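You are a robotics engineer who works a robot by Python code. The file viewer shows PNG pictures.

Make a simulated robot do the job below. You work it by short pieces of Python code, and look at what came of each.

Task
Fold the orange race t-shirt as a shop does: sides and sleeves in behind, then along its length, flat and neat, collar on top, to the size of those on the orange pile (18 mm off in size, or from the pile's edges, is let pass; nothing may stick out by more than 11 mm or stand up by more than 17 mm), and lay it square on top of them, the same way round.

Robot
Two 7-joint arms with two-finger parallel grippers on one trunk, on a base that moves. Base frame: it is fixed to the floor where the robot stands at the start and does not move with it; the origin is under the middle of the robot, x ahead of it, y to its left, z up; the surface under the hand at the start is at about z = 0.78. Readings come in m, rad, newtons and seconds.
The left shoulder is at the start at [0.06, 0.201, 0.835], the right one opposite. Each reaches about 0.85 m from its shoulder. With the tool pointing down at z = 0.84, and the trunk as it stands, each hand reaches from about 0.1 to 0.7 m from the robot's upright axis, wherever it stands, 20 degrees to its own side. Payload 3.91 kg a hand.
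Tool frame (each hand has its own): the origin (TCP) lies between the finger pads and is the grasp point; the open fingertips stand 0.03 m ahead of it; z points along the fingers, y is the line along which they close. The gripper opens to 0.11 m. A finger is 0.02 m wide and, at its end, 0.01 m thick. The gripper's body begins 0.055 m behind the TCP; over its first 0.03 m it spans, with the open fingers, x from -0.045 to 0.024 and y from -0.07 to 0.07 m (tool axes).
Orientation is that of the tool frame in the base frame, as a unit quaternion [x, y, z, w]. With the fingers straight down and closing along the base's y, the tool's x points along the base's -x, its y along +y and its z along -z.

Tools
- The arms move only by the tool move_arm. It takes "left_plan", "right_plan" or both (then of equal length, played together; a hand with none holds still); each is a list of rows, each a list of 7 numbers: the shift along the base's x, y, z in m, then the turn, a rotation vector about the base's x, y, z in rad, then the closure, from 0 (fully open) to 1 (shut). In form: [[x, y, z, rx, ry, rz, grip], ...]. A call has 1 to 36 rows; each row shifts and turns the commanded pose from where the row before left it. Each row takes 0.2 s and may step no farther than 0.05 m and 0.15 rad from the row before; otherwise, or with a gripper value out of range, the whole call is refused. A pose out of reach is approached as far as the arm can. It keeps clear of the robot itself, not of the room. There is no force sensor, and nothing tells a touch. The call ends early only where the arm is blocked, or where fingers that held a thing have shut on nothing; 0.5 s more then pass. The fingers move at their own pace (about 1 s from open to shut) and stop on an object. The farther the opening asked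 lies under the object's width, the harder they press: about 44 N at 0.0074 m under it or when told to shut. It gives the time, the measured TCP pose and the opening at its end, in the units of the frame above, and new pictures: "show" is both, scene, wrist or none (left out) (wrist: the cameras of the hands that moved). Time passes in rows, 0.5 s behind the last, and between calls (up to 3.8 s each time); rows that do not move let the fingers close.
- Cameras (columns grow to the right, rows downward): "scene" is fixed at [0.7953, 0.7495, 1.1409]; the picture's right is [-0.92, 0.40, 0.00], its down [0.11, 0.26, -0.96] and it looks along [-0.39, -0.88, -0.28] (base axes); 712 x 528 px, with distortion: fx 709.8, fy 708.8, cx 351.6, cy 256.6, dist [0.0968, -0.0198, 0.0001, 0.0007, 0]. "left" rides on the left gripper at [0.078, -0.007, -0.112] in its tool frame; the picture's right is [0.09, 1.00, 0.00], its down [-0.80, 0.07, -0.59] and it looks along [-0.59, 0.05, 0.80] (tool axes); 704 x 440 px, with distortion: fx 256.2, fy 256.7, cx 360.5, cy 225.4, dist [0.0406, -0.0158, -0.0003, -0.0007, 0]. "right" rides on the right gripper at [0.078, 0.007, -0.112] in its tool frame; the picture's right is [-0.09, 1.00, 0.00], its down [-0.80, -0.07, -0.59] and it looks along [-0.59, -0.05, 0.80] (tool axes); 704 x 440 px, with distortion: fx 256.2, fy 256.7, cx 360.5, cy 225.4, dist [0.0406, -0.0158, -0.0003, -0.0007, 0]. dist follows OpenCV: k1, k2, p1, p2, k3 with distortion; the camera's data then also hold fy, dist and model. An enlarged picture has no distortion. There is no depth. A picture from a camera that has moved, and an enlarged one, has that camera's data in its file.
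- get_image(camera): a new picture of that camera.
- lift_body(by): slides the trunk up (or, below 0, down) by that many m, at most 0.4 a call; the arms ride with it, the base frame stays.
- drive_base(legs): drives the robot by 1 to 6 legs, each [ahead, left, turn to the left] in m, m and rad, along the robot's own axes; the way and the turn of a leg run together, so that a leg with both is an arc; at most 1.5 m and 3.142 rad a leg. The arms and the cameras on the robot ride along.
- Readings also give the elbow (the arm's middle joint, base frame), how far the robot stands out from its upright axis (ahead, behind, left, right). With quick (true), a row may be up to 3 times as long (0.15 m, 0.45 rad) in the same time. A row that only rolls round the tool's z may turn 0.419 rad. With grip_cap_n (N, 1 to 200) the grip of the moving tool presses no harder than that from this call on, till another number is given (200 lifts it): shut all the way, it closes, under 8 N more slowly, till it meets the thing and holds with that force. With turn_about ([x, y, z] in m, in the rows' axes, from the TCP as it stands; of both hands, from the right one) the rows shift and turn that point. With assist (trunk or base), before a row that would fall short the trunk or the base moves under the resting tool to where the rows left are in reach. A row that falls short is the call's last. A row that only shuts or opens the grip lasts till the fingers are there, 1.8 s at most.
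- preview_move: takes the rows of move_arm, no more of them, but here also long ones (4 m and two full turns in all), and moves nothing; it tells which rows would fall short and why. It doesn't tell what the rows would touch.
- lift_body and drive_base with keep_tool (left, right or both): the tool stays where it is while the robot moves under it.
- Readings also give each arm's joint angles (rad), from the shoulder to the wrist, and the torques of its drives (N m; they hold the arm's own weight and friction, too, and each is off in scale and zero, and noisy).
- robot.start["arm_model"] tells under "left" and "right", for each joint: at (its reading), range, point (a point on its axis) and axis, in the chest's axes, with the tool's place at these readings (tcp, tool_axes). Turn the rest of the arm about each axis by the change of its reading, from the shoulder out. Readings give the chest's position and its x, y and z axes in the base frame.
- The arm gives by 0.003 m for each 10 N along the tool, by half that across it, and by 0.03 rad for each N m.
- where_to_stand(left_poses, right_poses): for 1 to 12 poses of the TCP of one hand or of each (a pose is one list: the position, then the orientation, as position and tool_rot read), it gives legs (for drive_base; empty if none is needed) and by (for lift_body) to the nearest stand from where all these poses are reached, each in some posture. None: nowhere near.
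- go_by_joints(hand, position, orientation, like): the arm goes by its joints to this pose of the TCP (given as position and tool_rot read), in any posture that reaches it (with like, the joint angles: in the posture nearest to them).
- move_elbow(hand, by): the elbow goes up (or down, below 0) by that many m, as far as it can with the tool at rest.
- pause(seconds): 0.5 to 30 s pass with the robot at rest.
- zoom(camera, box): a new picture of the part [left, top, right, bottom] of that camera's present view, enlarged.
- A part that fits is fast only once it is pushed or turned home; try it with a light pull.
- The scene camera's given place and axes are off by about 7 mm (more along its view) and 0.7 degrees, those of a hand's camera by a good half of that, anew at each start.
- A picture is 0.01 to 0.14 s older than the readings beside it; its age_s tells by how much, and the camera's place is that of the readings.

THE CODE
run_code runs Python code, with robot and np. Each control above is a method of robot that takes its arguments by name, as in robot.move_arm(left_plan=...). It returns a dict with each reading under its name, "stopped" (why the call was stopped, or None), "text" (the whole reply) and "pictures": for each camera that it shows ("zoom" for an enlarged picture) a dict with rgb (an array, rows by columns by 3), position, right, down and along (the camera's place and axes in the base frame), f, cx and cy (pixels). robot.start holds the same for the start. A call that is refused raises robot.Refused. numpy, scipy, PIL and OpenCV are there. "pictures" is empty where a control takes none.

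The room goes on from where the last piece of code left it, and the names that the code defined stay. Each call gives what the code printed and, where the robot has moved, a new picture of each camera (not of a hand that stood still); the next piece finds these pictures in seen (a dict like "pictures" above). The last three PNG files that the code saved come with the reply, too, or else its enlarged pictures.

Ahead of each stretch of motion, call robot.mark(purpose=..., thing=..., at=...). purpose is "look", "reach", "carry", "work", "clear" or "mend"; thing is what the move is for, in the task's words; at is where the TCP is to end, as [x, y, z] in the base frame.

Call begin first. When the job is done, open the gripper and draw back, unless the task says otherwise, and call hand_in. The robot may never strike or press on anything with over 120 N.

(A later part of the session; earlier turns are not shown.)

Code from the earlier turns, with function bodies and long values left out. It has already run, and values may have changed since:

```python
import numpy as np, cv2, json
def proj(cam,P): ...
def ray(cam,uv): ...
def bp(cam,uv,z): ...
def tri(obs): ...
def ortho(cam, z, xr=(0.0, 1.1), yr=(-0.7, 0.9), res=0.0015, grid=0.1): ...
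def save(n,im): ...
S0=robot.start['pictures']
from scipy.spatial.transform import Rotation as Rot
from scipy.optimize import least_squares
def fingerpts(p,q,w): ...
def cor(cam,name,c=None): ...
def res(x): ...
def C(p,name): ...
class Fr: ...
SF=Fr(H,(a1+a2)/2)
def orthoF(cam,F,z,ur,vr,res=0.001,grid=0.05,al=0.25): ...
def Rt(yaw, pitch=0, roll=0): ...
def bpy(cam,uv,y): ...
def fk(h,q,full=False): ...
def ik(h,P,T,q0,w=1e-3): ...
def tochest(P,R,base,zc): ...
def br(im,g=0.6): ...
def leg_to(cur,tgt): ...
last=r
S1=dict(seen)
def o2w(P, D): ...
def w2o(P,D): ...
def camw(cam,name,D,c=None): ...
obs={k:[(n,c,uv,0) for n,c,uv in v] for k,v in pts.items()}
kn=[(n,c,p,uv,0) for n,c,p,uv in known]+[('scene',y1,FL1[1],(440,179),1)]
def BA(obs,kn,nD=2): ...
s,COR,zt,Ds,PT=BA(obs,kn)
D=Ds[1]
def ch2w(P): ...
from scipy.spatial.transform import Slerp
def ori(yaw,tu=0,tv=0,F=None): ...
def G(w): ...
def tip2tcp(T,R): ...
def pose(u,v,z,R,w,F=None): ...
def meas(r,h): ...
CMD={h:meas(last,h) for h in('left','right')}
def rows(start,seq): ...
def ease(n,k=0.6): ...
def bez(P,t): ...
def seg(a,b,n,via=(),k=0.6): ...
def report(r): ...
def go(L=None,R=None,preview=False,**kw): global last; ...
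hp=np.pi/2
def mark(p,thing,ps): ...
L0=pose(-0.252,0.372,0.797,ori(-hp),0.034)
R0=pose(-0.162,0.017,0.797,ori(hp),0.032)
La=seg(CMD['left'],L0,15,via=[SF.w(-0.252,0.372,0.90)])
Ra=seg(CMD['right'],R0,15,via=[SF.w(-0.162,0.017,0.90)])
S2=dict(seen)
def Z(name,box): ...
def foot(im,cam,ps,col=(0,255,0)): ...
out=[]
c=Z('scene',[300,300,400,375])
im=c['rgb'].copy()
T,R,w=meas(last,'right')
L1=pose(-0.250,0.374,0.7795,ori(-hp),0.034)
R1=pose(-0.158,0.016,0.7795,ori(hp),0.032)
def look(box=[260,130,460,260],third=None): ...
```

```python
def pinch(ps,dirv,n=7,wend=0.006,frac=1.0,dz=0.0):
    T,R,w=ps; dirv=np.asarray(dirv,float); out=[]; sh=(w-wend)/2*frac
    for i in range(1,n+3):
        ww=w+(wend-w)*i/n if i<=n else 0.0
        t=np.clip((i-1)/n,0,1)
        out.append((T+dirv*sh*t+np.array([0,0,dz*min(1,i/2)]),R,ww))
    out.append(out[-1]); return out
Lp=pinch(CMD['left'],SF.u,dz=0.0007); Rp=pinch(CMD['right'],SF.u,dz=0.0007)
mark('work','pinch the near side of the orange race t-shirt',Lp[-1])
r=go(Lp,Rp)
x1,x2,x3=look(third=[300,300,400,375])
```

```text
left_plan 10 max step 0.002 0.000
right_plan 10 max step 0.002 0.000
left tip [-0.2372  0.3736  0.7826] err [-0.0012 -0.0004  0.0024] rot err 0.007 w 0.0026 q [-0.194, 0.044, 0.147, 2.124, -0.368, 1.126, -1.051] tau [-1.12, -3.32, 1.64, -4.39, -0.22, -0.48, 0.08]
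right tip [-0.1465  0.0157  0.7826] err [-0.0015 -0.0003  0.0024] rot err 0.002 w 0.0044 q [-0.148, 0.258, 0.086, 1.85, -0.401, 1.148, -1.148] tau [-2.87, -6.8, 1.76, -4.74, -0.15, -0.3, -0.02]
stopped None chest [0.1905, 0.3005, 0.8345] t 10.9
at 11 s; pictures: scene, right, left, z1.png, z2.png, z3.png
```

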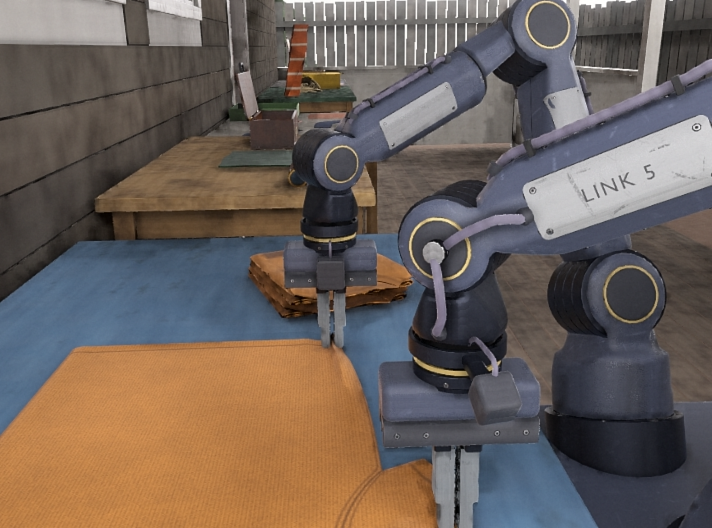

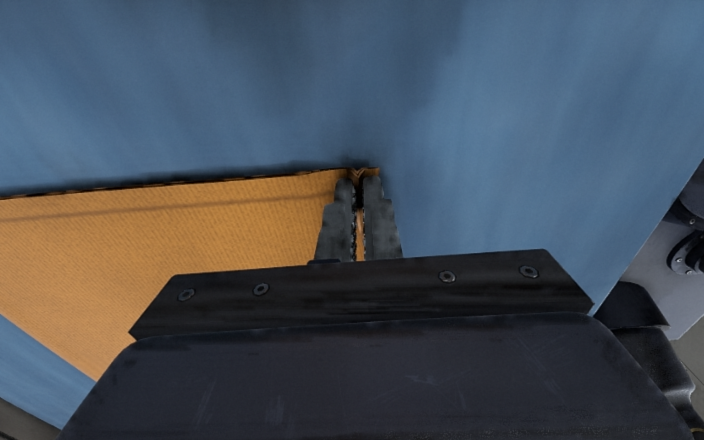

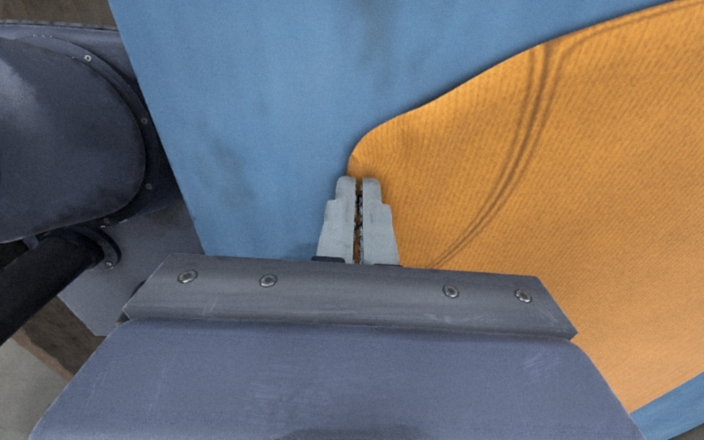

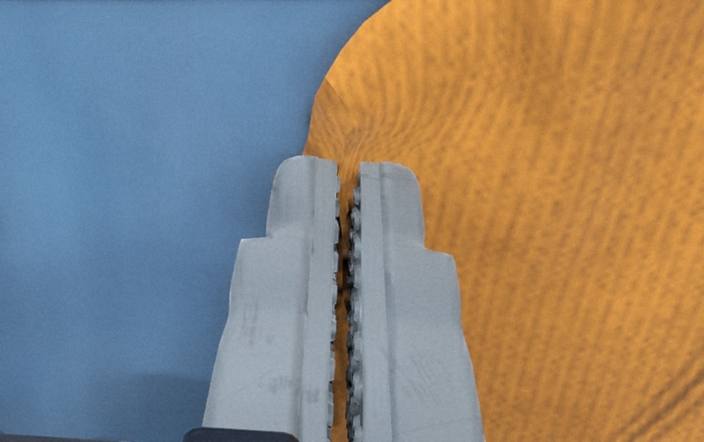

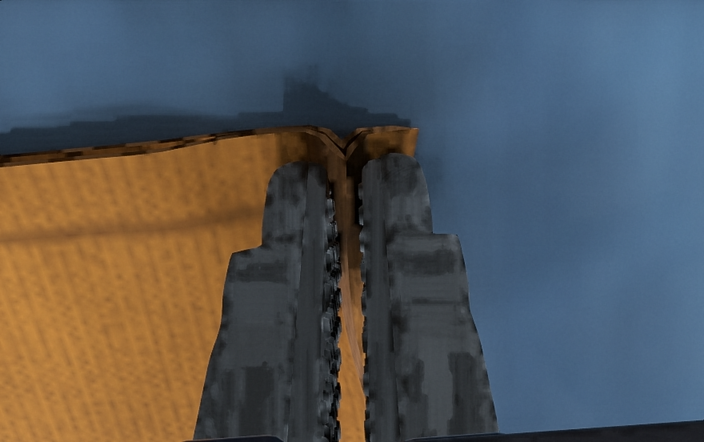

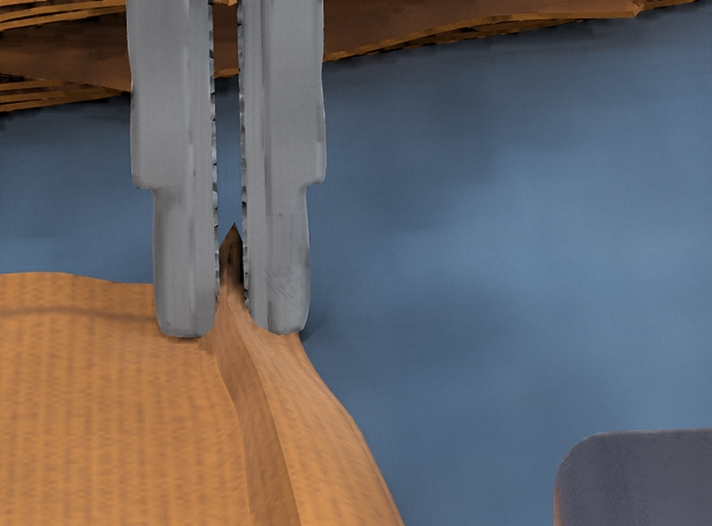

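```python
def arcpose(th,u0,u1,v0,v1,z0,z1,k,Rs):
    uc=(u0+u1)/2; r=(u1-u0)/2; t=th/np.pi
    return (SF.w(uc-r*np.cos(th),v0+(v1-v0)*t,z0+(z1-z0)*t+k*abs(r)*np.sin(th)),Slerp([0,1],Rot.concatenate(Rs))(min(t,1)),0.0)
aL=dict(u0=-0.236,u1=0.034,v0=0.374,v1=0.374,z0=0.782,z1=0.800,k=0.88,Rs=[ori(-hp),ori(-hp,-0.25)])
aR=dict(u0=-0.145,u1=-0.056,v0=0.016,v1=0.016,z0=0.782,z1=0.798,k=0.85,Rs=[ori(hp),ori(hp,-0.5)])
ths=np.radians(95)*ease(9,0.4)
Lq=[arcpose(t,**aL) for t in ths]; Rq=[arcpose(t,**aR) for t in ths]
mark('work','fold the near side and sleeve of the orange race t-shirt',arcpose(np.pi,**aL))
r=go(Lq,Rq)
```

```text
left_plan 9 max step 0.029 0.018
right_plan 9 max step 0.011 0.035
left tip [-0.0896  0.3746  0.9099] err [-0.0004  0.0006  0.    ] rot err 0.004 w 0.0026 q [-0.202, 0.438, 0.148, 1.22, -0.346, 1.73, -1.222] tau [-4.1, -11.96, 2.75, -5.54, -0.01, 0.0, 0.14]
right tip [-0.0979  0.0159  0.8294] err [-0.0012 -0.0001  0.0012] rot err 0.005 w 0.0043 q [-0.136, 0.51, 0.087, 1.356, -0.307, 1.62, -1.264] tau [-5.03, -12.21, 2.39, -5.33, 0.01, 0.22, 0.01]
stopped None chest [0.1916, 0.3001, 0.8344] t 13.3
at 13 s; pictures: scene, right, left
```

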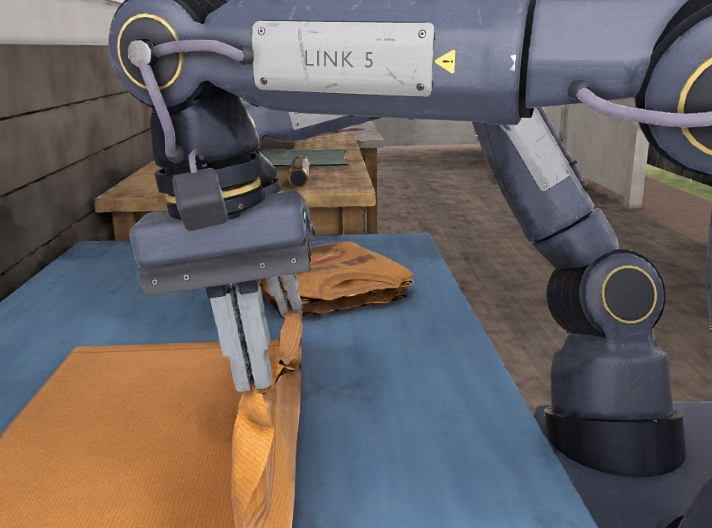

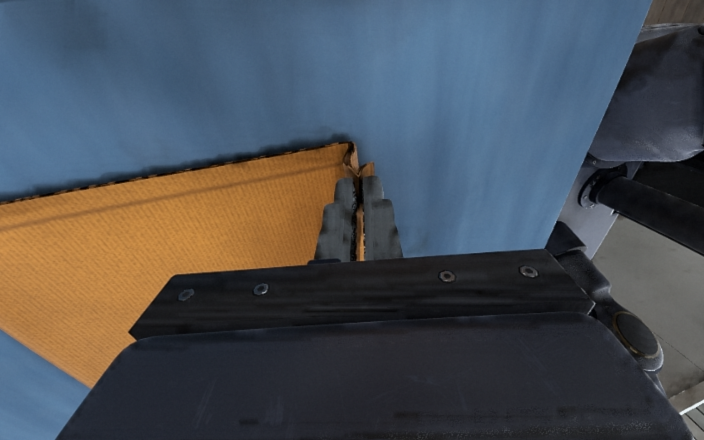

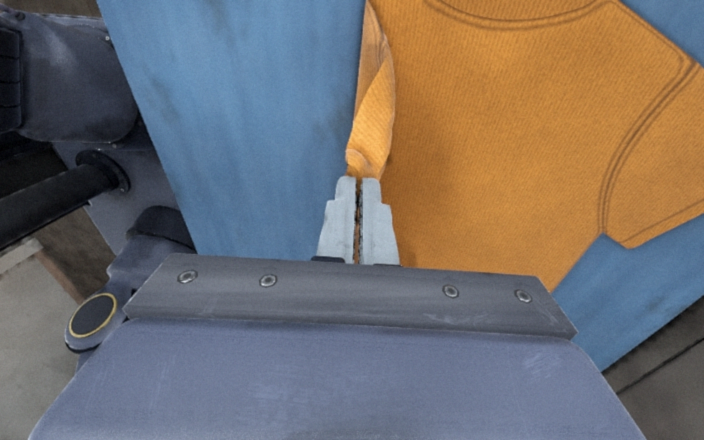

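```python
S3=dict(seen)
def CW(name,S=None): return camw((S or seen)[name],name,D)
c=Z('scene',[150,290,400,528]); save('z1',c['rgb'])
c=Z('left',[280,0,480,200]); save('z2',c['rgb'])
save('z3',orthoF(CW('left'),SF,0.783,(-0.2,0.32),(0.0,0.55),res=0.0008))
```

```text
at 14 s; pictures: z1.png, z2.png, z3.png
```

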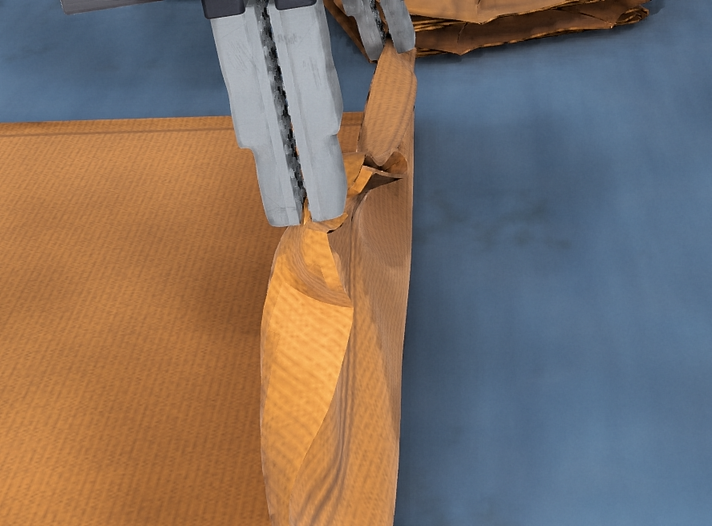

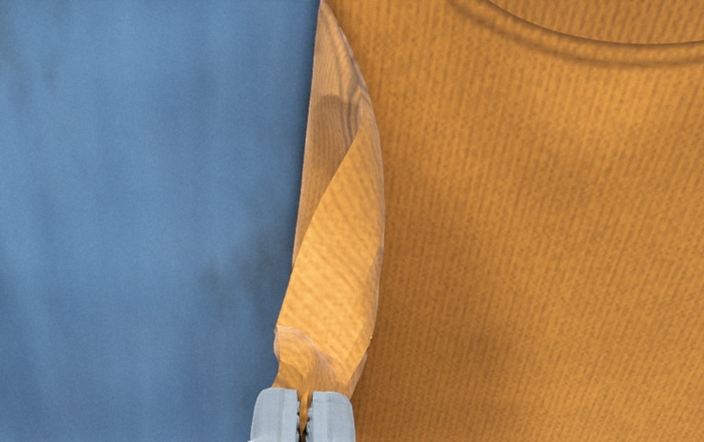

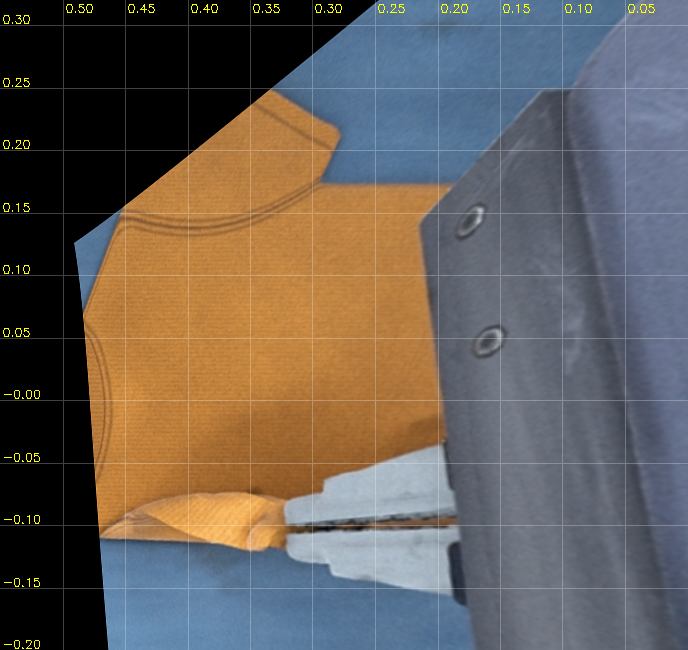

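```python
def omask(rgb):
    f=rgb.astype(np.float32); return (f[...,0]-f[...,2])/(f[...,0]+f[...,2]+10)>0.08
def edges_u(cam,z,vs,ur,F=None,res=0.0005):
    F=F or SF; us=np.arange(ur[0],ur[1],res); out=[]
    f=cam['rgb'].astype(np.float32); d=(f[...,0]-f[...,2])
    for v in vs:
        uv=np.nan_to_num(proj(cam,F.w(us,np.full_like(us,v),np.full_like(us,z))),nan=-100).astype(np.float32)
        a=cv2.remap(d,uv[None,:,0],uv[None,:,1],cv2.INTER_LINEAR,borderValue=np.nan)[0]
        m=a>5; ok=~np.isnan(a); ch=np.where((m[1:]!=m[:-1])&ok[1:]&ok[:-1])[0]
        out.append((round(v,3),[(round(float(us[i]),4),'+' if m[i+1] else '-') for i in ch]))
    return out
for nm,S in (('start',S0),('hover',S2),('now',S3)):
    print(nm,edges_u(CW('scene',S),0.783,[0.02,0.06,0.1,0.15,0.2],(-0.25,0.25)))
print(edges_u(CW('left'),0.783,[0.22,0.25,0.28],(0.1,0.25)))
print(edges_u(CW('left',S1),0.783,[0.02,0.06,0.1,0.15],(0.1,0.25)))
print(edges_u(CW('left',S2),0.783,[0.06,0.1,0.15,0.2],(0.1,0.25)))
```

```text
start [(0.02, [(-0.1825, '+'), (0.1825, '-')]), (0.06, [(-0.1825, '+'), (0.1825, '-')]), (0.1, [(-0.1825, '+'), (0.1825, '-')]), (0.15, [(-0.1825, '+'), (0.182, '-')]), (0.2, [(-0.183, '+')])]
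hover [(0.02, [(-0.1825, '+'), (0.1825, '-')]), (0.06, [(-0.1825, '+'), (0.1825, '-')]), (0.1, [(-0.2285, '+'), (-0.224, '-'), (-0.183, '+'), (0.1825, '-')]), (0.15, [(-0.2235, '+'), (-0.218, '-'), (-0.1825, '+'), (0.182, '-')]), (0.2, [(-0.1825, '+')])]
now [(0.02, [(-0.108, '+'), (-0.0635, '-'), (-0.0095, '+'), (0.1785, '-')]), (0.06, [(-0.1085, '+'), (-0.0695, '-'), (-0.0255, '+'), (0.178, '-')]), (0.1, [(-0.11, '+'), (-0.074, '-'), (-0.0335, '+'), (0.178, '-')]), (0.15, [(-0.111, '+'), (0.178, '-')]), (0.2, [(-0.1115, '+'), (0.1775, '-')])]
[(0.22, [(0.1735, '-')]), (0.25, [(0.1735, '-')]), (0.28, [(0.1735, '-'), (0.205, '+'), (0.217, '-')])]
[(0.02, [(0.1805, '-')]), (0.06, [(0.18, '-')]), (0.1, [(0.18, '-')]), (0.15, [(0.18, '-')])]
[(0.06, [(0.144, '+'), (0.1715, '-')]), (0.1, [(0.1025, '+'), (0.172, '-')]), (0.15, [(0.172, '-')]), (0.2, [])]
at 14 s; pictures: none, as the robot has not moved
```

```python
aL2=dict(aL,u1=0.022,z1=0.800); aR2=dict(aR,u1=-0.066,z1=0.796)
th0=np.radians(95); ts=ease(9,0.5)
def blend(a,b,t): return (a[0]*(1-t)+b[0]*t,b[1],b[2])
Lq=[blend(arcpose(th0+(np.pi-th0)*t,**aL),arcpose(th0+(np.pi-th0)*t,**aL2),t) for t in ts]
Rq=[blend(arcpose(th0+(np.pi-th0)*t,**aR),arcpose(th0+(np.pi-th0)*t,**aR2),t) for t in ts]
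r=go(Lq,Rq)
c=Z('scene',[100,300,400,528]); save('z1',c['rgb'])
print(edges_u(c,0.785,[0.01,0.06,0.1,0.15,0.2,0.25,0.3,0.33],(-0.25,-0.05)))
c=Z('left',[60,0,460,260]); save('z2',c['rgb'])
c=Z('right',[260,110,460,240]); save('z3',c['rgb'])
```

```text
left_plan 9 max step 0.024 0.016
right_plan 9 max step 0.008 0.033
left tip [0.0218 0.3746 0.8003] err [-0.0002  0.0006  0.0003] rot err 0.005 w 0.0026 q [-0.124, 0.915, 0.112, 0.764, -0.379, 1.777, -1.346] tau [-6.06, -16.67, 2.34, -5.51, 0.04, 0.13, 0.15]
right tip [-0.067   0.0161  0.7963] err [-0.001   0.0001  0.0003] rot err 0.005 w 0.0042 q [-0.098, 0.787, 0.07, 1.056, -0.278, 1.85, -1.318] tau [-5.97, -14.9, 2.18, -5.59, 0.18, 0.64, -0.05]
stopped None chest [0.1922, 0.2998, 0.8344] t 16.1
[(0.01, [(-0.0995, '+')]), (0.06, [(-0.099, '+')]), (0.1, [(-0.098, '+')]), (0.15, [(-0.0975, '+')]), (0.2, [(-0.0965, '+')]), (0.25, [(-0.0955, '+')]), (0.3, [(-0.0915, '+')]), (0.33, [(-0.089, '+')])]
at 16 s; pictures: scene, right, left, z1.png, z2.png, z3.png
```

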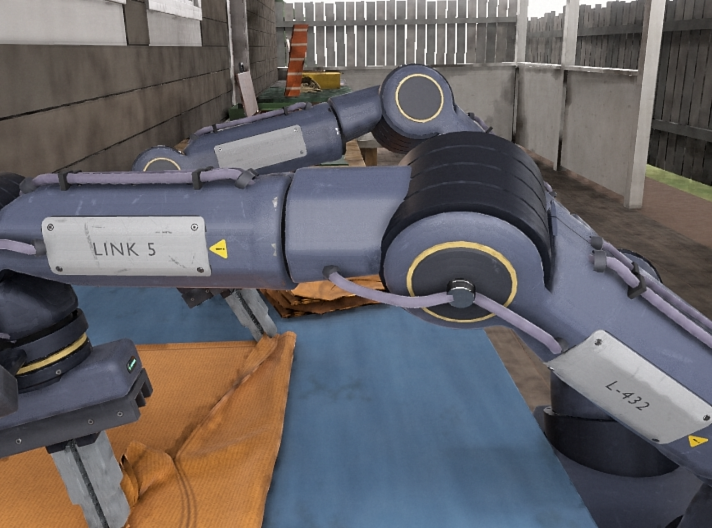

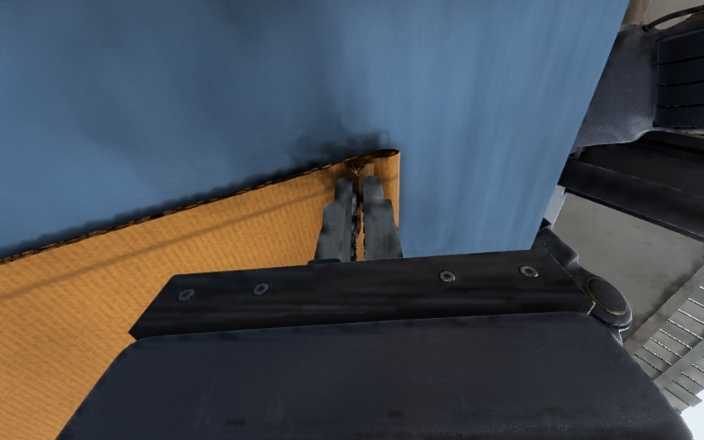

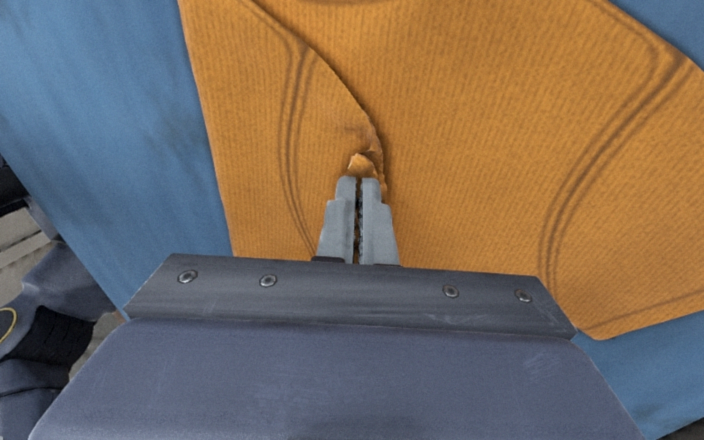

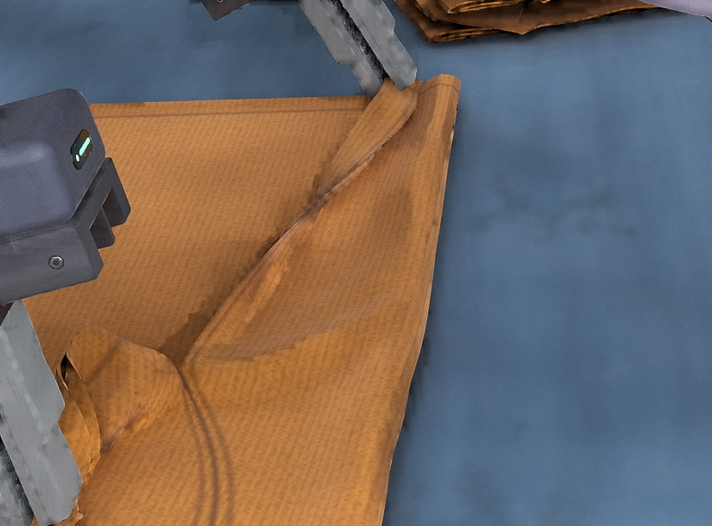

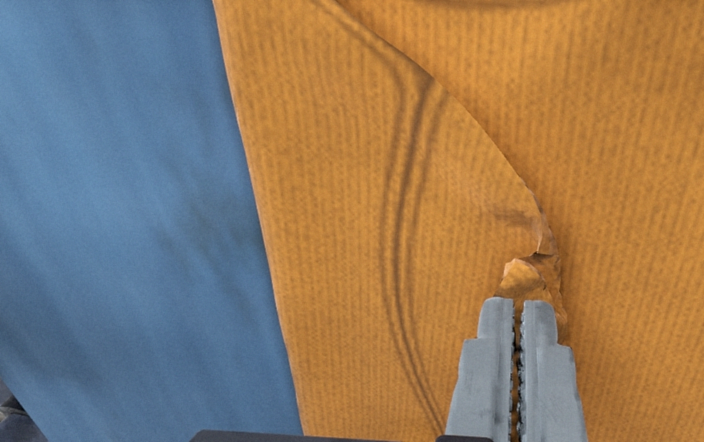

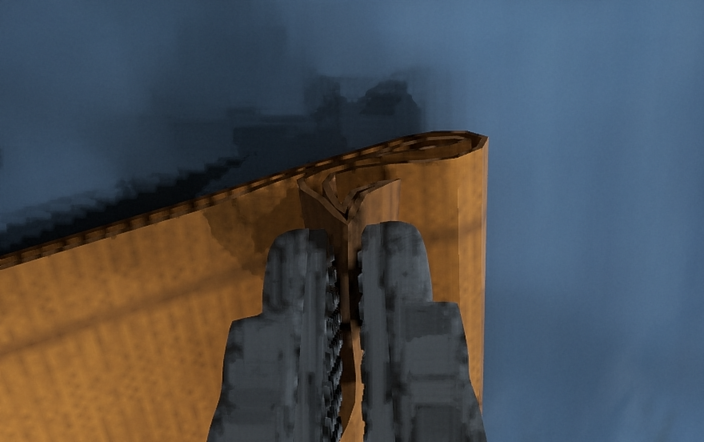

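```python
S4=dict(seen)
save('z1',orthoF(CW('left'),SF,0.785,(-0.15,0.32),(0.25,0.52),res=0.0007))
save('z2',orthoF(CW('scene'),SF,0.785,(-0.15,0.25),(-0.03,0.38),res=0.0007))
save('z3',orthoF(CW('right'),SF,0.785,(-0.15,0.25),(-0.05,0.15),res=0.0007))
print(edges_u(CW('left'),0.785,[0.34,0.37,0.4,0.43,0.45],(-0.25,0.3)))
print(edges_u(CW('right'),0.785,[0.01,0.03,0.05],(-0.25,0.3)))
print(edges_u(CW('scene'),0.783,[0.02,0.06,0.1,0.15,0.2],(0.1,0.25)))
```

```text
[(0.34, [(-0.096, '+'), (-0.006, '-'), (0.017, '+'), (0.0205, '-'), (0.045, '+')]), (0.37, [(-0.0935, '+'), (0.0035, '-'), (0.0155, '+'), (0.019, '-'), (0.0315, '+')]), (0.4, [(-0.0915, '+')]), (0.43, [(-0.09, '+')]), (0.45, [(-0.0885, '+')])]
[(0.01, [(-0.1075, '+'), (-0.065, '-'), (-0.0605, '+')]), (0.03, [(-0.1075, '+'), (-0.0925, '-'), (-0.0755, '+'), (-0.073, '-'), (-0.047, '+')]), (0.05, [(-0.107, '+'), (-0.1005, '-'), (-0.076, '+'), (-0.068, '-'), (-0.039, '+'), (0.01, '-'), (0.061, '+')])]
[(0.02, [(0.1765, '+'), (0.202, '-')]), (0.06, [(0.201, '+'), (0.2225, '-')]), (0.1, []), (0.15, []), (0.2, [])]
at 16 s; pictures: z1.png, z2.png, z3.png
```

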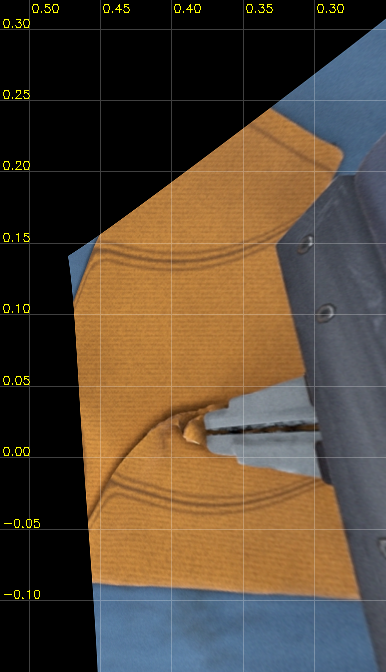

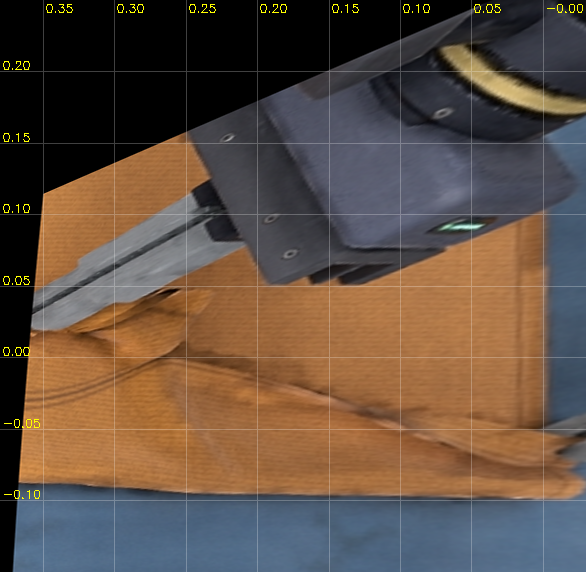

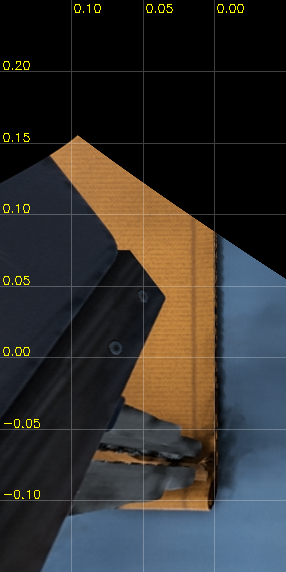

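```python
def poly(P,ns,R0,R1s,w=0.0,F=None):
    # piecewise-linear through points P (u,v,z), ns rows per leg, orientations R1s at the leg ends
    F=F or SF; out=[]; Ra=R0
    for a,b,n,Rb in zip(P[:-1],P[1:],ns,R1s):
        sl=Slerp([0,1],Rot.concatenate([Ra,Rb]))
        for t in np.arange(1,n+1)/n: out.append((F.w(*(np.array(a)*(1-t)+np.array(b)*t)),sl(t),w))
        Ra=Rb
    return out
vL,vR=0.374,0.016
PL=[(0.022,vL,0.800),(0.008,vL,0.820),(-0.082,vL,0.923),(-0.098,vL,0.926),(-0.110,vL,0.914),(-0.094,vL,0.903),(0.000,vL,0.806),(0.012,vL,0.798)]
PR=[(-0.066,vR,0.796),(-0.070,vR,0.801),(-0.095,vR,0.827),(-0.101,vR,0.828),(-0.106,vR,0.824),(-0.099,vR,0.820),(-0.078,vR,0.799),(-0.074,vR,0.796)]
ns=[2,6,1,1,2,8,2]
Lq=poly(PL,ns,CMD['left'][1],[ori(-hp,a) for a in(-0.24,-0.14,-0.13,-0.13,-0.14,-0.24,-0.25)])
Rq=poly(PR,ns,CMD['right'][1],[ori(hp,a) for a in(-0.48,-0.36,-0.35,-0.35,-0.36,-0.48,-0.5)])
mark('mend','near side fold of the orange race t-shirt',Lq[-1])
r=go(Lq,Rq)
c=Z('scene',[100,300,400,528]); save('z1',c['rgb'])
print(edges_u(c,0.785,[0.01,0.06,0.1,0.15,0.2,0.25,0.3,0.33],(-0.25,-0.05)))
print(edges_u(CW('left'),0.788,[0.3,0.34,0.37,0.4,0.43,0.45],(-0.25,-0.05)))
save('z2',orthoF(CW('left'),SF,0.785,(-0.15,0.32),(0.25,0.52),res=0.0007))
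c=Z('right',[260,110,460,240]); save('z3',c['rgb'])
```

```text
left_plan 22 max step 0.023 0.017
right_plan 22 max step 0.007 0.020
left tip [0.0119 0.3747 0.7979] err [-0.0001  0.0007 -0.0001] rot err 0.002 w 0.0026 q [-0.122, 0.883, 0.11, 0.833, -0.372, 1.751, -1.332] tau [-6.04, -17.66, 2.34, -5.24, -0.02, 0.12, 0.13]
right tip [-0.0755  0.0158  0.7971] err [-0.0015 -0.0002  0.0011] rot err 0.005 w 0.0042 q [-0.096, 0.763, 0.073, 1.1, -0.276, 1.836, -1.311] tau [-6.1, -15.22, 2.3, -5.11, 0.08, 0.46, -0.01]
stopped None chest [0.1921, 0.2999, 0.8344] t 21.0
[(0.01, [(-0.107, '+')]), (0.06, [(-0.108, '+')]), (0.1, [(-0.108, '+')]), (0.15, [(-0.108, '+')]), (0.2, [(-0.1075, '+')]), (0.25, [(-0.1075, '+')]), (0.3, [(-0.1055, '+')]), (0.33, [(-0.105, '+')])]
[(0.3, [(-0.095, '+')]), (0.34, [(-0.093, '+')]), (0.37, [(-0.091, '+')]), (0.4, [(-0.0885, '+')]), (0.43, [(-0.0875, '+')]), (0.45, [(-0.086, '+')])]
at 21 s; pictures: scene, right, left, z1.png, z2.png, z3.png
```

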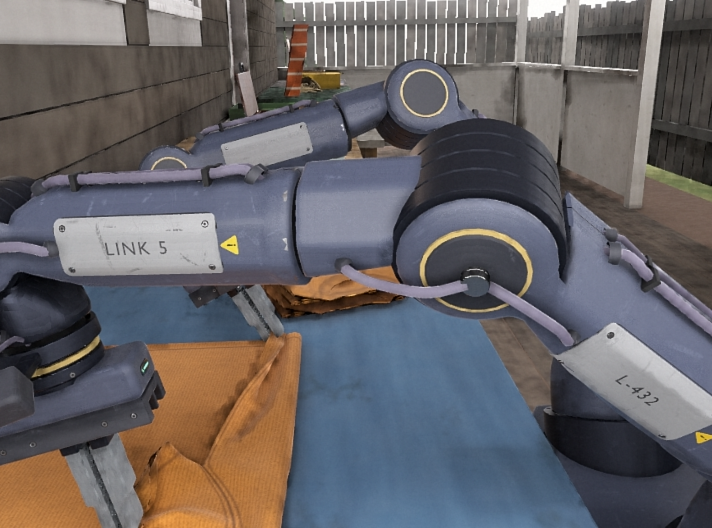

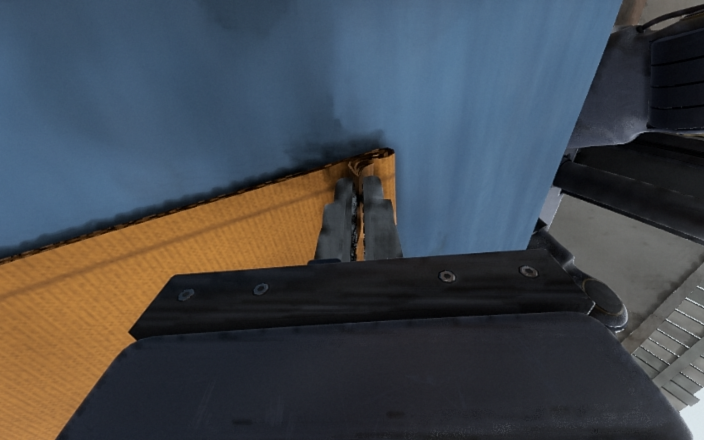

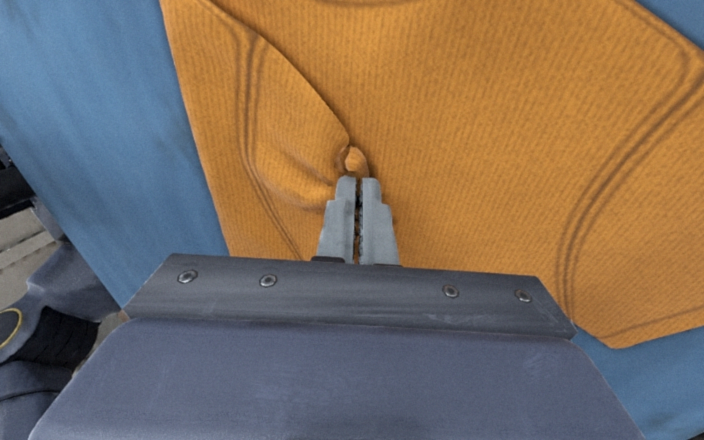

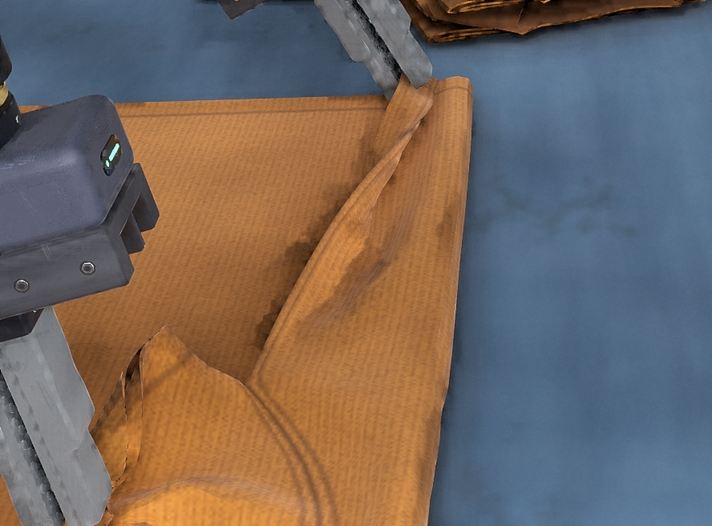

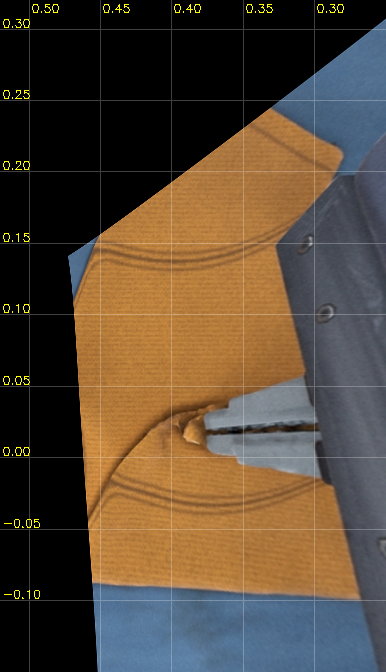

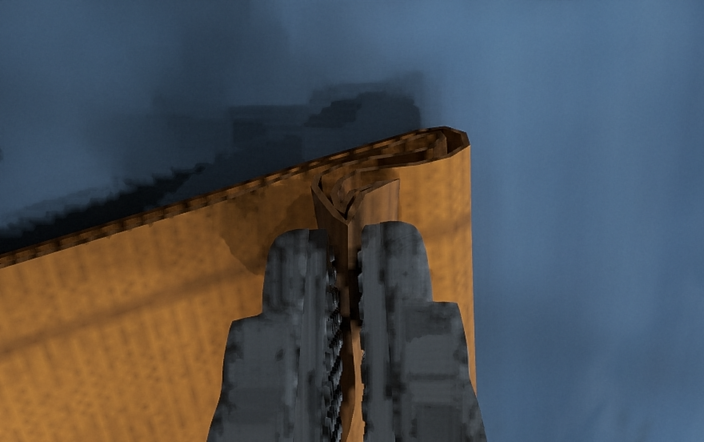

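```python
def GI(name): return camw(robot.get_image(camera=name)['pictures'][name],name,D)
S5=dict(seen)
cl=GI('left')
print(edges_u(cl,0.788,[0.3,0.34,0.37,0.4,0.43,0.45],(-0.25,-0.05)))
save('z1',orthoF(cl,SF,0.785,(-0.15,0.32),(0.25,0.52),res=0.0006))
c=Z('left',[200,80,440,250]); save('z2',c['rgb'])
```

```text
[(0.3, [(-0.1105, '+')]), (0.34, [(-0.1105, '+')]), (0.37, [(-0.111, '+')]), (0.4, [(-0.11, '+')]), (0.43, [(-0.1075, '+')]), (0.45, [(-0.106, '+')])]
at 21 s; pictures: z1.png, z2.png
```

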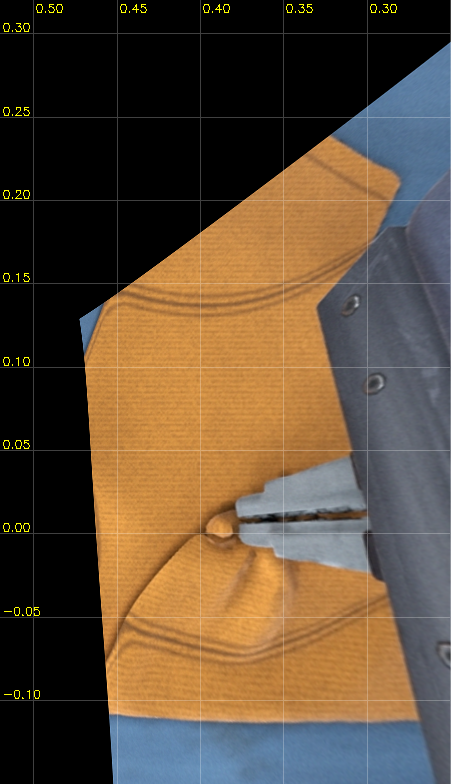

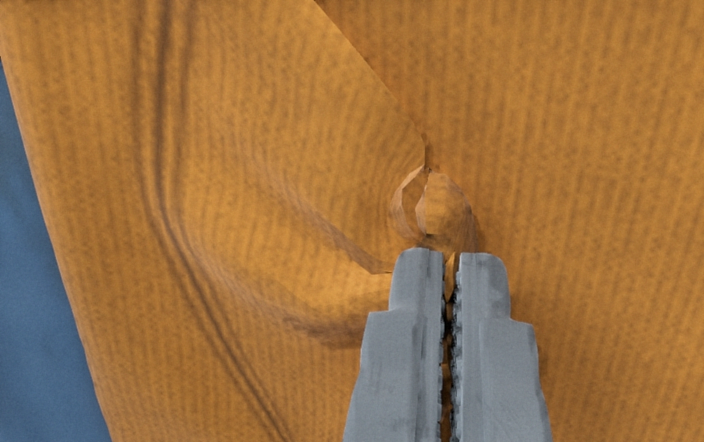

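```python
Lq=poly([(0.012,vL,0.798),(0.019,vL,0.797)],[2],CMD['left'][1],[CMD['left'][1]])
Rq=poly([(-0.074,vR,0.796),(-0.064,vR,0.795)],[2],CMD['right'][1],[CMD['right'][1]])
mark('work','fold the near side and sleeve of the orange race t-shirt',Lq[-1])
Lq+=[Lq[-1]];Rq+=[Rq[-1]]
def release(ps,d,wend=0.03,n=4,tilt=0.0):
    T,R,w=ps; out=[]
    for i in range(1,n+2):
        ww=0.004+(wend-0.004)*min(1,i/n); t=np.clip((i-1)/n,0,1); hw=(wend-0.004)/2*t
        out.append((T+np.asarray(d)*hw*np.cos(tilt)+np.array([0,0,hw*np.sin(tilt)]),R,ww))
    return out
r=go(Lq,Rq)
print(edges_u(GI('scene'),0.785,[0.01,0.06,0.1,0.15,0.2,0.25,0.3,0.33],(-0.25,-0.05)))
Lq=release(CMD['left'],SF.u,0.034,tilt=0.25); Rq=release(CMD['right'],SF.u,0.032,tilt=0.5)
Le=pose(0.075,vL,0.865,ori(-hp,0.0),0.034); Re=pose(-0.005,vR,0.86,ori(hp,-0.1),0.032)
Lq+=seg(Lq[-1],Le,6,via=[SF.w(0.065,vL,0.81)]); Rq+=seg(Rq[-1],Re,6,via=[SF.w(-0.02,vR,0.81)])
mark('clear','near side of the orange race t-shirt',Le)
r=go(Lq,Rq)
c=Z('scene',[60,300,400,528]); save('z1',c['rgb'])
print(edges_u(c,0.785,[0.01,0.06,0.1,0.15,0.2,0.25,0.3,0.33],(-0.25,0.25)))
```

```text
left_plan 3 max step 0.004 0.000
right_plan 3 max step 0.005 0.000
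left tip [0.0189 0.3741 0.7964] err [-0.0001  0.0001 -0.0006] rot err 0.004 w 0.0026 q [-0.122, 0.913, 0.108, 0.782, -0.375, 1.77, -1.34] tau [-6.15, -18.17, 2.1, -5.28, -0.04, 0.12, 0.09]
right tip [-0.065   0.0164  0.7957] err [-0.001   0.0004  0.0007] rot err 0.006 w 0.0043 q [-0.096, 0.796, 0.072, 1.042, -0.279, 1.857, -1.319] tau [-6.3, -15.74, 2.17, -5.03, 0.1, 0.5, 0.0]
stopped None chest [0.1923, 0.2998, 0.8344] t 21.8
[(0.01, [(-0.102, '+')]), (0.06, [(-0.104, '+')]), (0.1, [(-0.1045, '+')]), (0.15, [(-0.1045, '+')]), (0.2, [(-0.105, '+')]), (0.25, [(-0.1045, '+')]), (0.3, [(-0.1025, '+')]), (0.33, [(-0.1015, '+')])]
left_plan 11 max step 0.017 0.053
right_plan 11 max step 0.016 0.084
left tip [0.0748 0.3741 0.8652] err [-0.0002  0.0001  0.0002] rot err 0.004 w 0.0335 q [-0.18, 0.922, 0.099, 0.534, -0.424, 1.759, -1.396] tau [-6.12, -17.33, 1.63, -5.67, -0.05, -0.04, 0.08]
right tip [-0.0055  0.0171  0.8605] err [-0.0005  0.0011  0.0005] rot err 0.003 w 0.0323 q [-0.161, 0.661, 0.084, 0.997, -0.367, 1.662, -1.323] tau [-5.82, -14.56, 1.9, -5.7, -0.04, 0.06, 0.0]
stopped None chest [0.1921, 0.2999, 0.8344] t 29.3
[(0.01, [(-0.1065, '+'), (0.1765, '-'), (0.1845, '+'), (0.1865, '-')]), (0.06, [(-0.1065, '+'), (0.1635, '-')]), (0.1, [(-0.106, '+'), (0.1485, '-')]), (0.15, [(-0.106, '+'), (0.129, '-')]), (0.2, [(-0.106, '+'), (0.114, '-')]), (0.25, [(-0.1055, '+')]), (0.3, [(-0.103, '+')]), (0.33, [(-0.1025, '+')])]
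at 29 s; pictures: scene, right, left, z1.png
```

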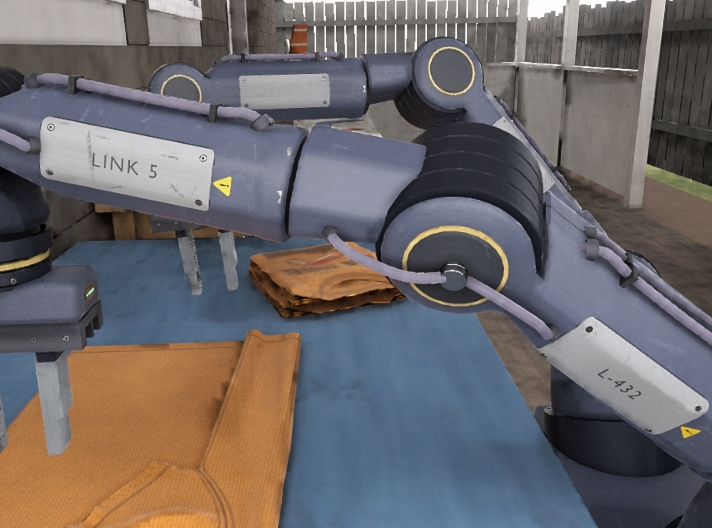

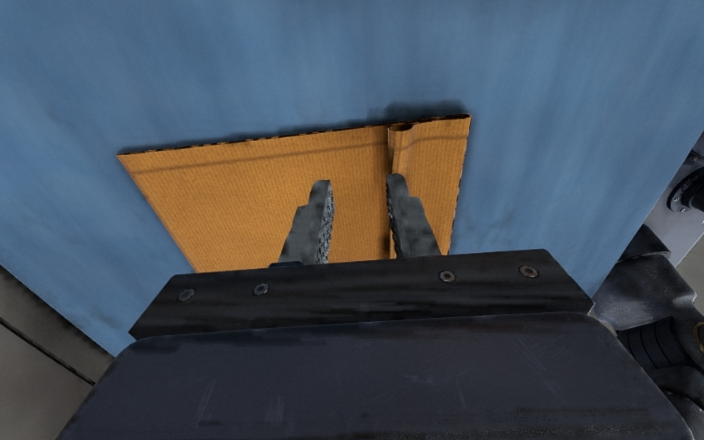

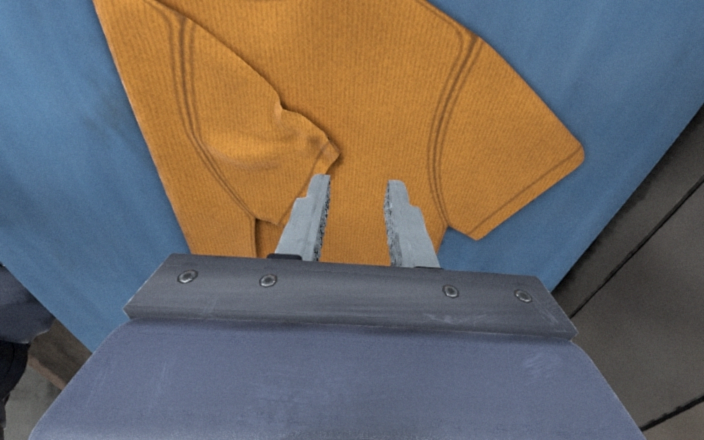

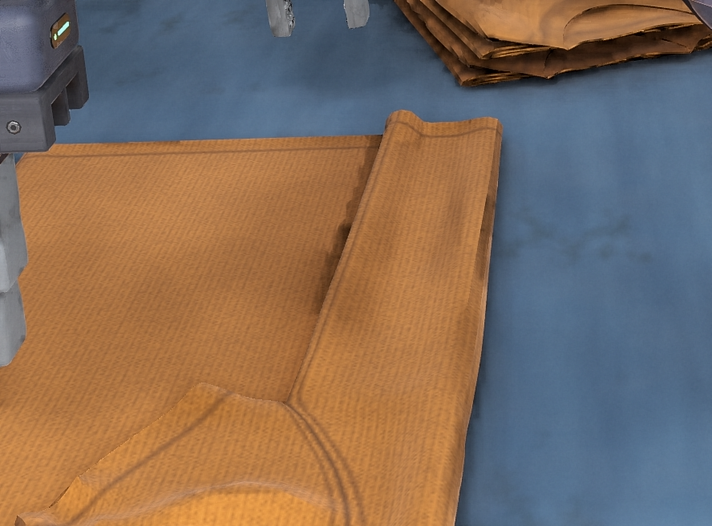

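```python
S6=dict(seen)
w1=Z('right',[340,90,500,190]); save('z1',w1['rgb'])
w2=Z('left',[120,20,400,260]); save('z2',w2['rgb'])
w3=Z('left',[400,20,620,260]); save('z3',w3['rgb'])
w4=Z('right',[90,120,210,200])
```

```text
at 29 s; pictures: z1.png, z2.png, z3.png
```

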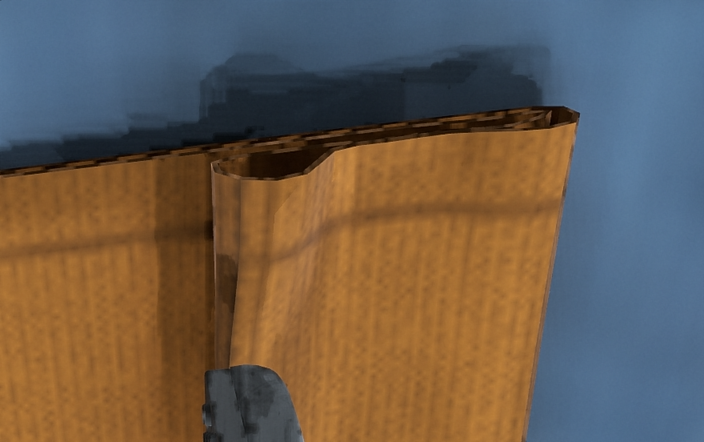

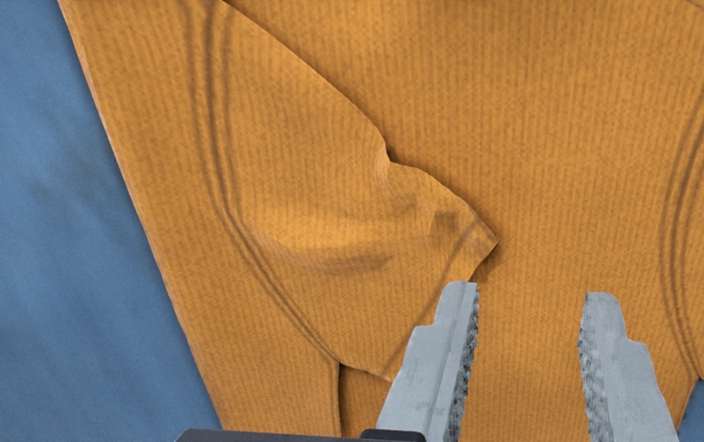

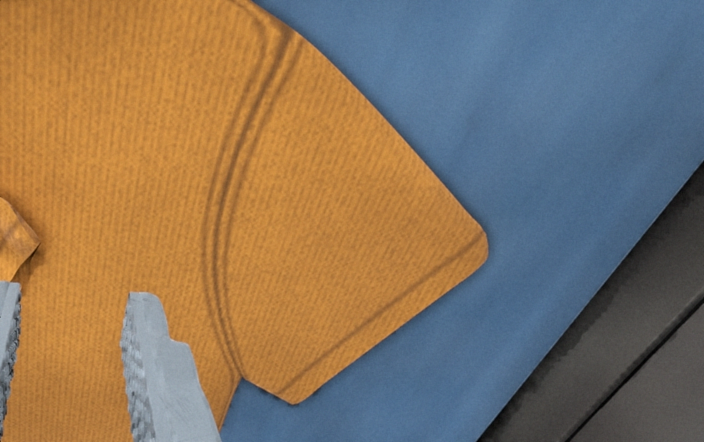

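```python
def blue(rgb):
    f=rgb.astype(np.float32); return (f[...,2]-f[...,0])/(f[...,0]+f[...,2]+10)
GM=np.zeros((440,704),np.uint8)
cv2.fillPoly(GM,[np.array([(0,440),(40,420),(105,290),(140,235),(235,155),(480,155),(590,245),(620,320),(704,420),(704,440)])],1)
def edgepts(raw,name,Dd,A,B,inside,kind,n=40,win=6):
    cam=camw(raw,name,Dd); bl=cv2.GaussianBlur(blue(raw['rgb']),(0,0),0.7); out=[]
    for t in np.linspace(0.04,0.96,n):
        P=A*(1-t)+B*t; p=proj(cam,P); p2=proj(cam,P+(B-A)*0.002); pi=proj(cam,P+inside*0.003)
        if np.isnan(p).any() or np.isnan(p2).any() or np.isnan(pi).any(): continue
        Hh,Ww=bl.shape
        if not(win+3<p[0]<Ww-win-3 and win+3<p[1]<Hh-win-3): continue
        if name!='scene' and GM[int(p[1]),int(p[0])]: continue
        d=(p2-p)/np.linalg.norm(p2-p); nn=np.array([-d[1],d[0]]); nn*=np.sign(nn@(pi-p))
        s=np.arange(-win,win+.01,0.25); q=(p+s[:,None]*nn).astype(np.float32)
        a=cv2.remap(bl,q[None,:,0],q[None,:,1],cv2.INTER_LINEAR)[0]
        o,i=a[:6].mean(),a[-6:].mean()
        if kind=='tab' and not(i>0.17 and o<0.06 and o>-0.3): continue
        if kind=='sh' and not(i<-0.25 and o>0.17): continue
        mid=(o+i)/2; k=np.where((a[1:]-mid)*(a[:-1]-mid)<0)[0]
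        if len(k)!=1: continue
        out.append(p+nn*(s[k[0]]+0.125))
    return np.array(out)
LN={'tN':((-0.349,-0.544),(-0.349,0.662),(1,0),'tab'),'tF':((0.351,-0.544),(0.351,0.662),(-1,0),'tab'),'tL':((-0.349,0.662),(0.351,0.662),(0,-1),'tab'),'tR':((-0.349,-0.544),(0.351,-0.544),(0,1),'tab'),
    'sN':((-0.1825,0.0),(-0.1835,0.27),(1,0),'sh'),'sF':((0.1825,0.0),(0.1825,0.27),(-1,0),'sh'),'sH':((-0.18,0.001),(0.18,0.0),(0,1),'sh')}
EO=[]
for si,S in enumerate((S0,S1,S2,S3,S4,S5,S6)):
    for name in('scene','left','right'):
        if name=='scene' and si>0: continue
        for k,(a,b,ins,kind) in LN.items():
            if kind=='sh' and si>2: continue
            z=0.78 if kind=='tab' else 0.7825
            e=edgepts(S[name],name,Ds[min(si,1)],SF.w(*a,z),SF.w(*b,z),SF.u*ins[0]+SF.v*ins[1],kind)
            if len(e)>=3: EO.append((name,S[name],min(si,1),k,e)); print(si,name,k,len(e),end='; ')
LK=list(LN)
def BA2():
    names=list(obs); P0=np.array([PT[k] for k in names])
    def res(x):
        Cc={'scene':x[:6],'left':x[6:12],'right':x[12:18]}; zt=x[18]; Dd=np.vstack([np.zeros(3),x[19:22]]); lp=x[22:22+2*len(LK)].reshape(-1,2); P=x[22+2*len(LK):].reshape(-1,3); r=[]
        r+=list(Cc['scene']/np.array([.012]*3+[.007,.007,.012]))
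        for n in('left','right'): r+=list(Cc[n]/np.array([.007]*3+[.004]*3))
        r.append((zt-0.780)/0.0007)
        for n,c,p,uv,e in kn:
            p=o2w(p,Dd[e]); cc=camw(c,n,Dd[e],Cc[n]); d=np.linalg.norm(p-cc['position']); r+=list((proj(cc,p)-uv)/c['f']*d/0.0008)
        for k,p in zip(names,P):
            for n,c,uv,e in obs[k]:
                cc=camw(c,n,Dd[e],Cc[n]); d=np.linalg.norm(p-cc['position']); r+=list((proj(cc,p)-uv)/c['f']*d/(0.001 if k[0]!='p' or k[1]=='C' else 0.004))
            if k[:3]=='tab': r.append((p[2]-zt)/0.001)
            elif k[0]!='p': r.append((p[2]-zt-0.0035)/0.001)
        for (n,raw,e,k,uv),nr in zip(EO,NR):
            a,b,ins,kind=LN[k]; j=LK.index(k); z=zt if kind=='tab' else zt+0.003
            A=SF.w(a[0]+abs(ins[0])*lp[j,0],a[1]+abs(ins[1])*lp[j,0],z); B=SF.w(b[0]+abs(ins[0])*lp[j,1],b[1]+abs(ins[1])*lp[j,1],z)
            cc=camw(raw,n,Dd[e],Cc[n]); pn=np.cross(A-cc['position'],B-cc['position']); pn/=np.linalg.norm(pn)
            rr=nr@np.stack([cc['right'],cc['down'],cc['along']]); r+=list(rr@pn/0.002/np.sqrt(len(uv)/2))
        r+=list(lp.ravel()/0.01)
        return np.array(r)
    s=least_squares(res,np.r_[COR['scene'],COR['left'],COR['right'],0.78,Ds[1],np.zeros(2*len(LK)),P0.ravel()],loss='soft_l1',max_nfev=30)
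    return s,names
NR=[ray(raw,uv)@np.stack([raw['right'],raw['down'],raw['along']]).T for n,raw,e,k,uv in EO]
s,nm=BA2(); x=s.x; print(); print(s.cost,x[:18].reshape(3,6),x[18],x[19:22]); print(dict(zip(LK,x[22:22+2*len(LK)].reshape(-1,2))))
for k,p in zip(nm,x[22+2*len(LK):].reshape(-1,3)): print(k,SF.l(p))
```

```text
0 scene tN 24; 0 scene tF 10; 0 scene tR 22; 0 scene sN 40; 0 scene sF 26; 0 scene sH 39; 0 left tN 15; 0 left tF 6; 0 left sN 33; 0 left sF 6; 0 left sH 40; 0 right tN 16; 0 right tL 9; 0 right tR 20; 1 left tF 6; 1 left sF 25; 1 left sH 5; 1 right tL 16; 1 right tR 12; 1 right sN 40; 1 right sH 4; 2 right sF 13; 2 right sH 16; 6 right tF 3; 
25.21230227738649 [[-0.0008 -0.0223  0.009   0.0038  0.001  -0.0066]
 [-0.0026 -0.0027 -0.0002  0.002  -0.0003  0.0024]
 [ 0.0088  0.006   0.0046  0.0008  0.0015  0.0015]] 0.7799142248323291 [-0.0042 -0.0072 -0.0079]
{'tN': array([ 0.002, -0.005]), 'tF': array([-0.0007, -0.0041]), 'tL': array([0.0049, 0.0104]), 'tR': array([-0.0016, -0.0028]), 'sN': array([-0.0004, -0.0003]), 'sF': array([-0.0026, -0.004 ]), 'sH': array([-0.0016, -0.0007])}
hemN [-0.1818  0.0024  0.7836]
armN [-0.1847  0.2947  0.7829]
slIn [-0.221   0.2792  0.7846]
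slOut [-0.2818  0.3778  0.7836]
shN [-0.1574  0.4558  0.7832]
hemF [ 0.1805 -0.0005  0.7828]
tabFR [ 0.3494 -0.5447  0.7794]
pBN [-0.1851 -0.3471  0.8179]
pSN [-0.2718 -0.165   0.8132]
pCN [-0.2437 -0.1207  0.81  ]
pCF [-0.1466 -0.0788  0.8084]
pSF [-0.096  -0.0835  0.8152]
pBF [-0.016  -0.2747  0.817 ]
colN [-0.0572  0.5025  0.7828]
colF [0.0561 0.502  0.7834]
at 29 s; pictures: none, as the robot has not moved
```

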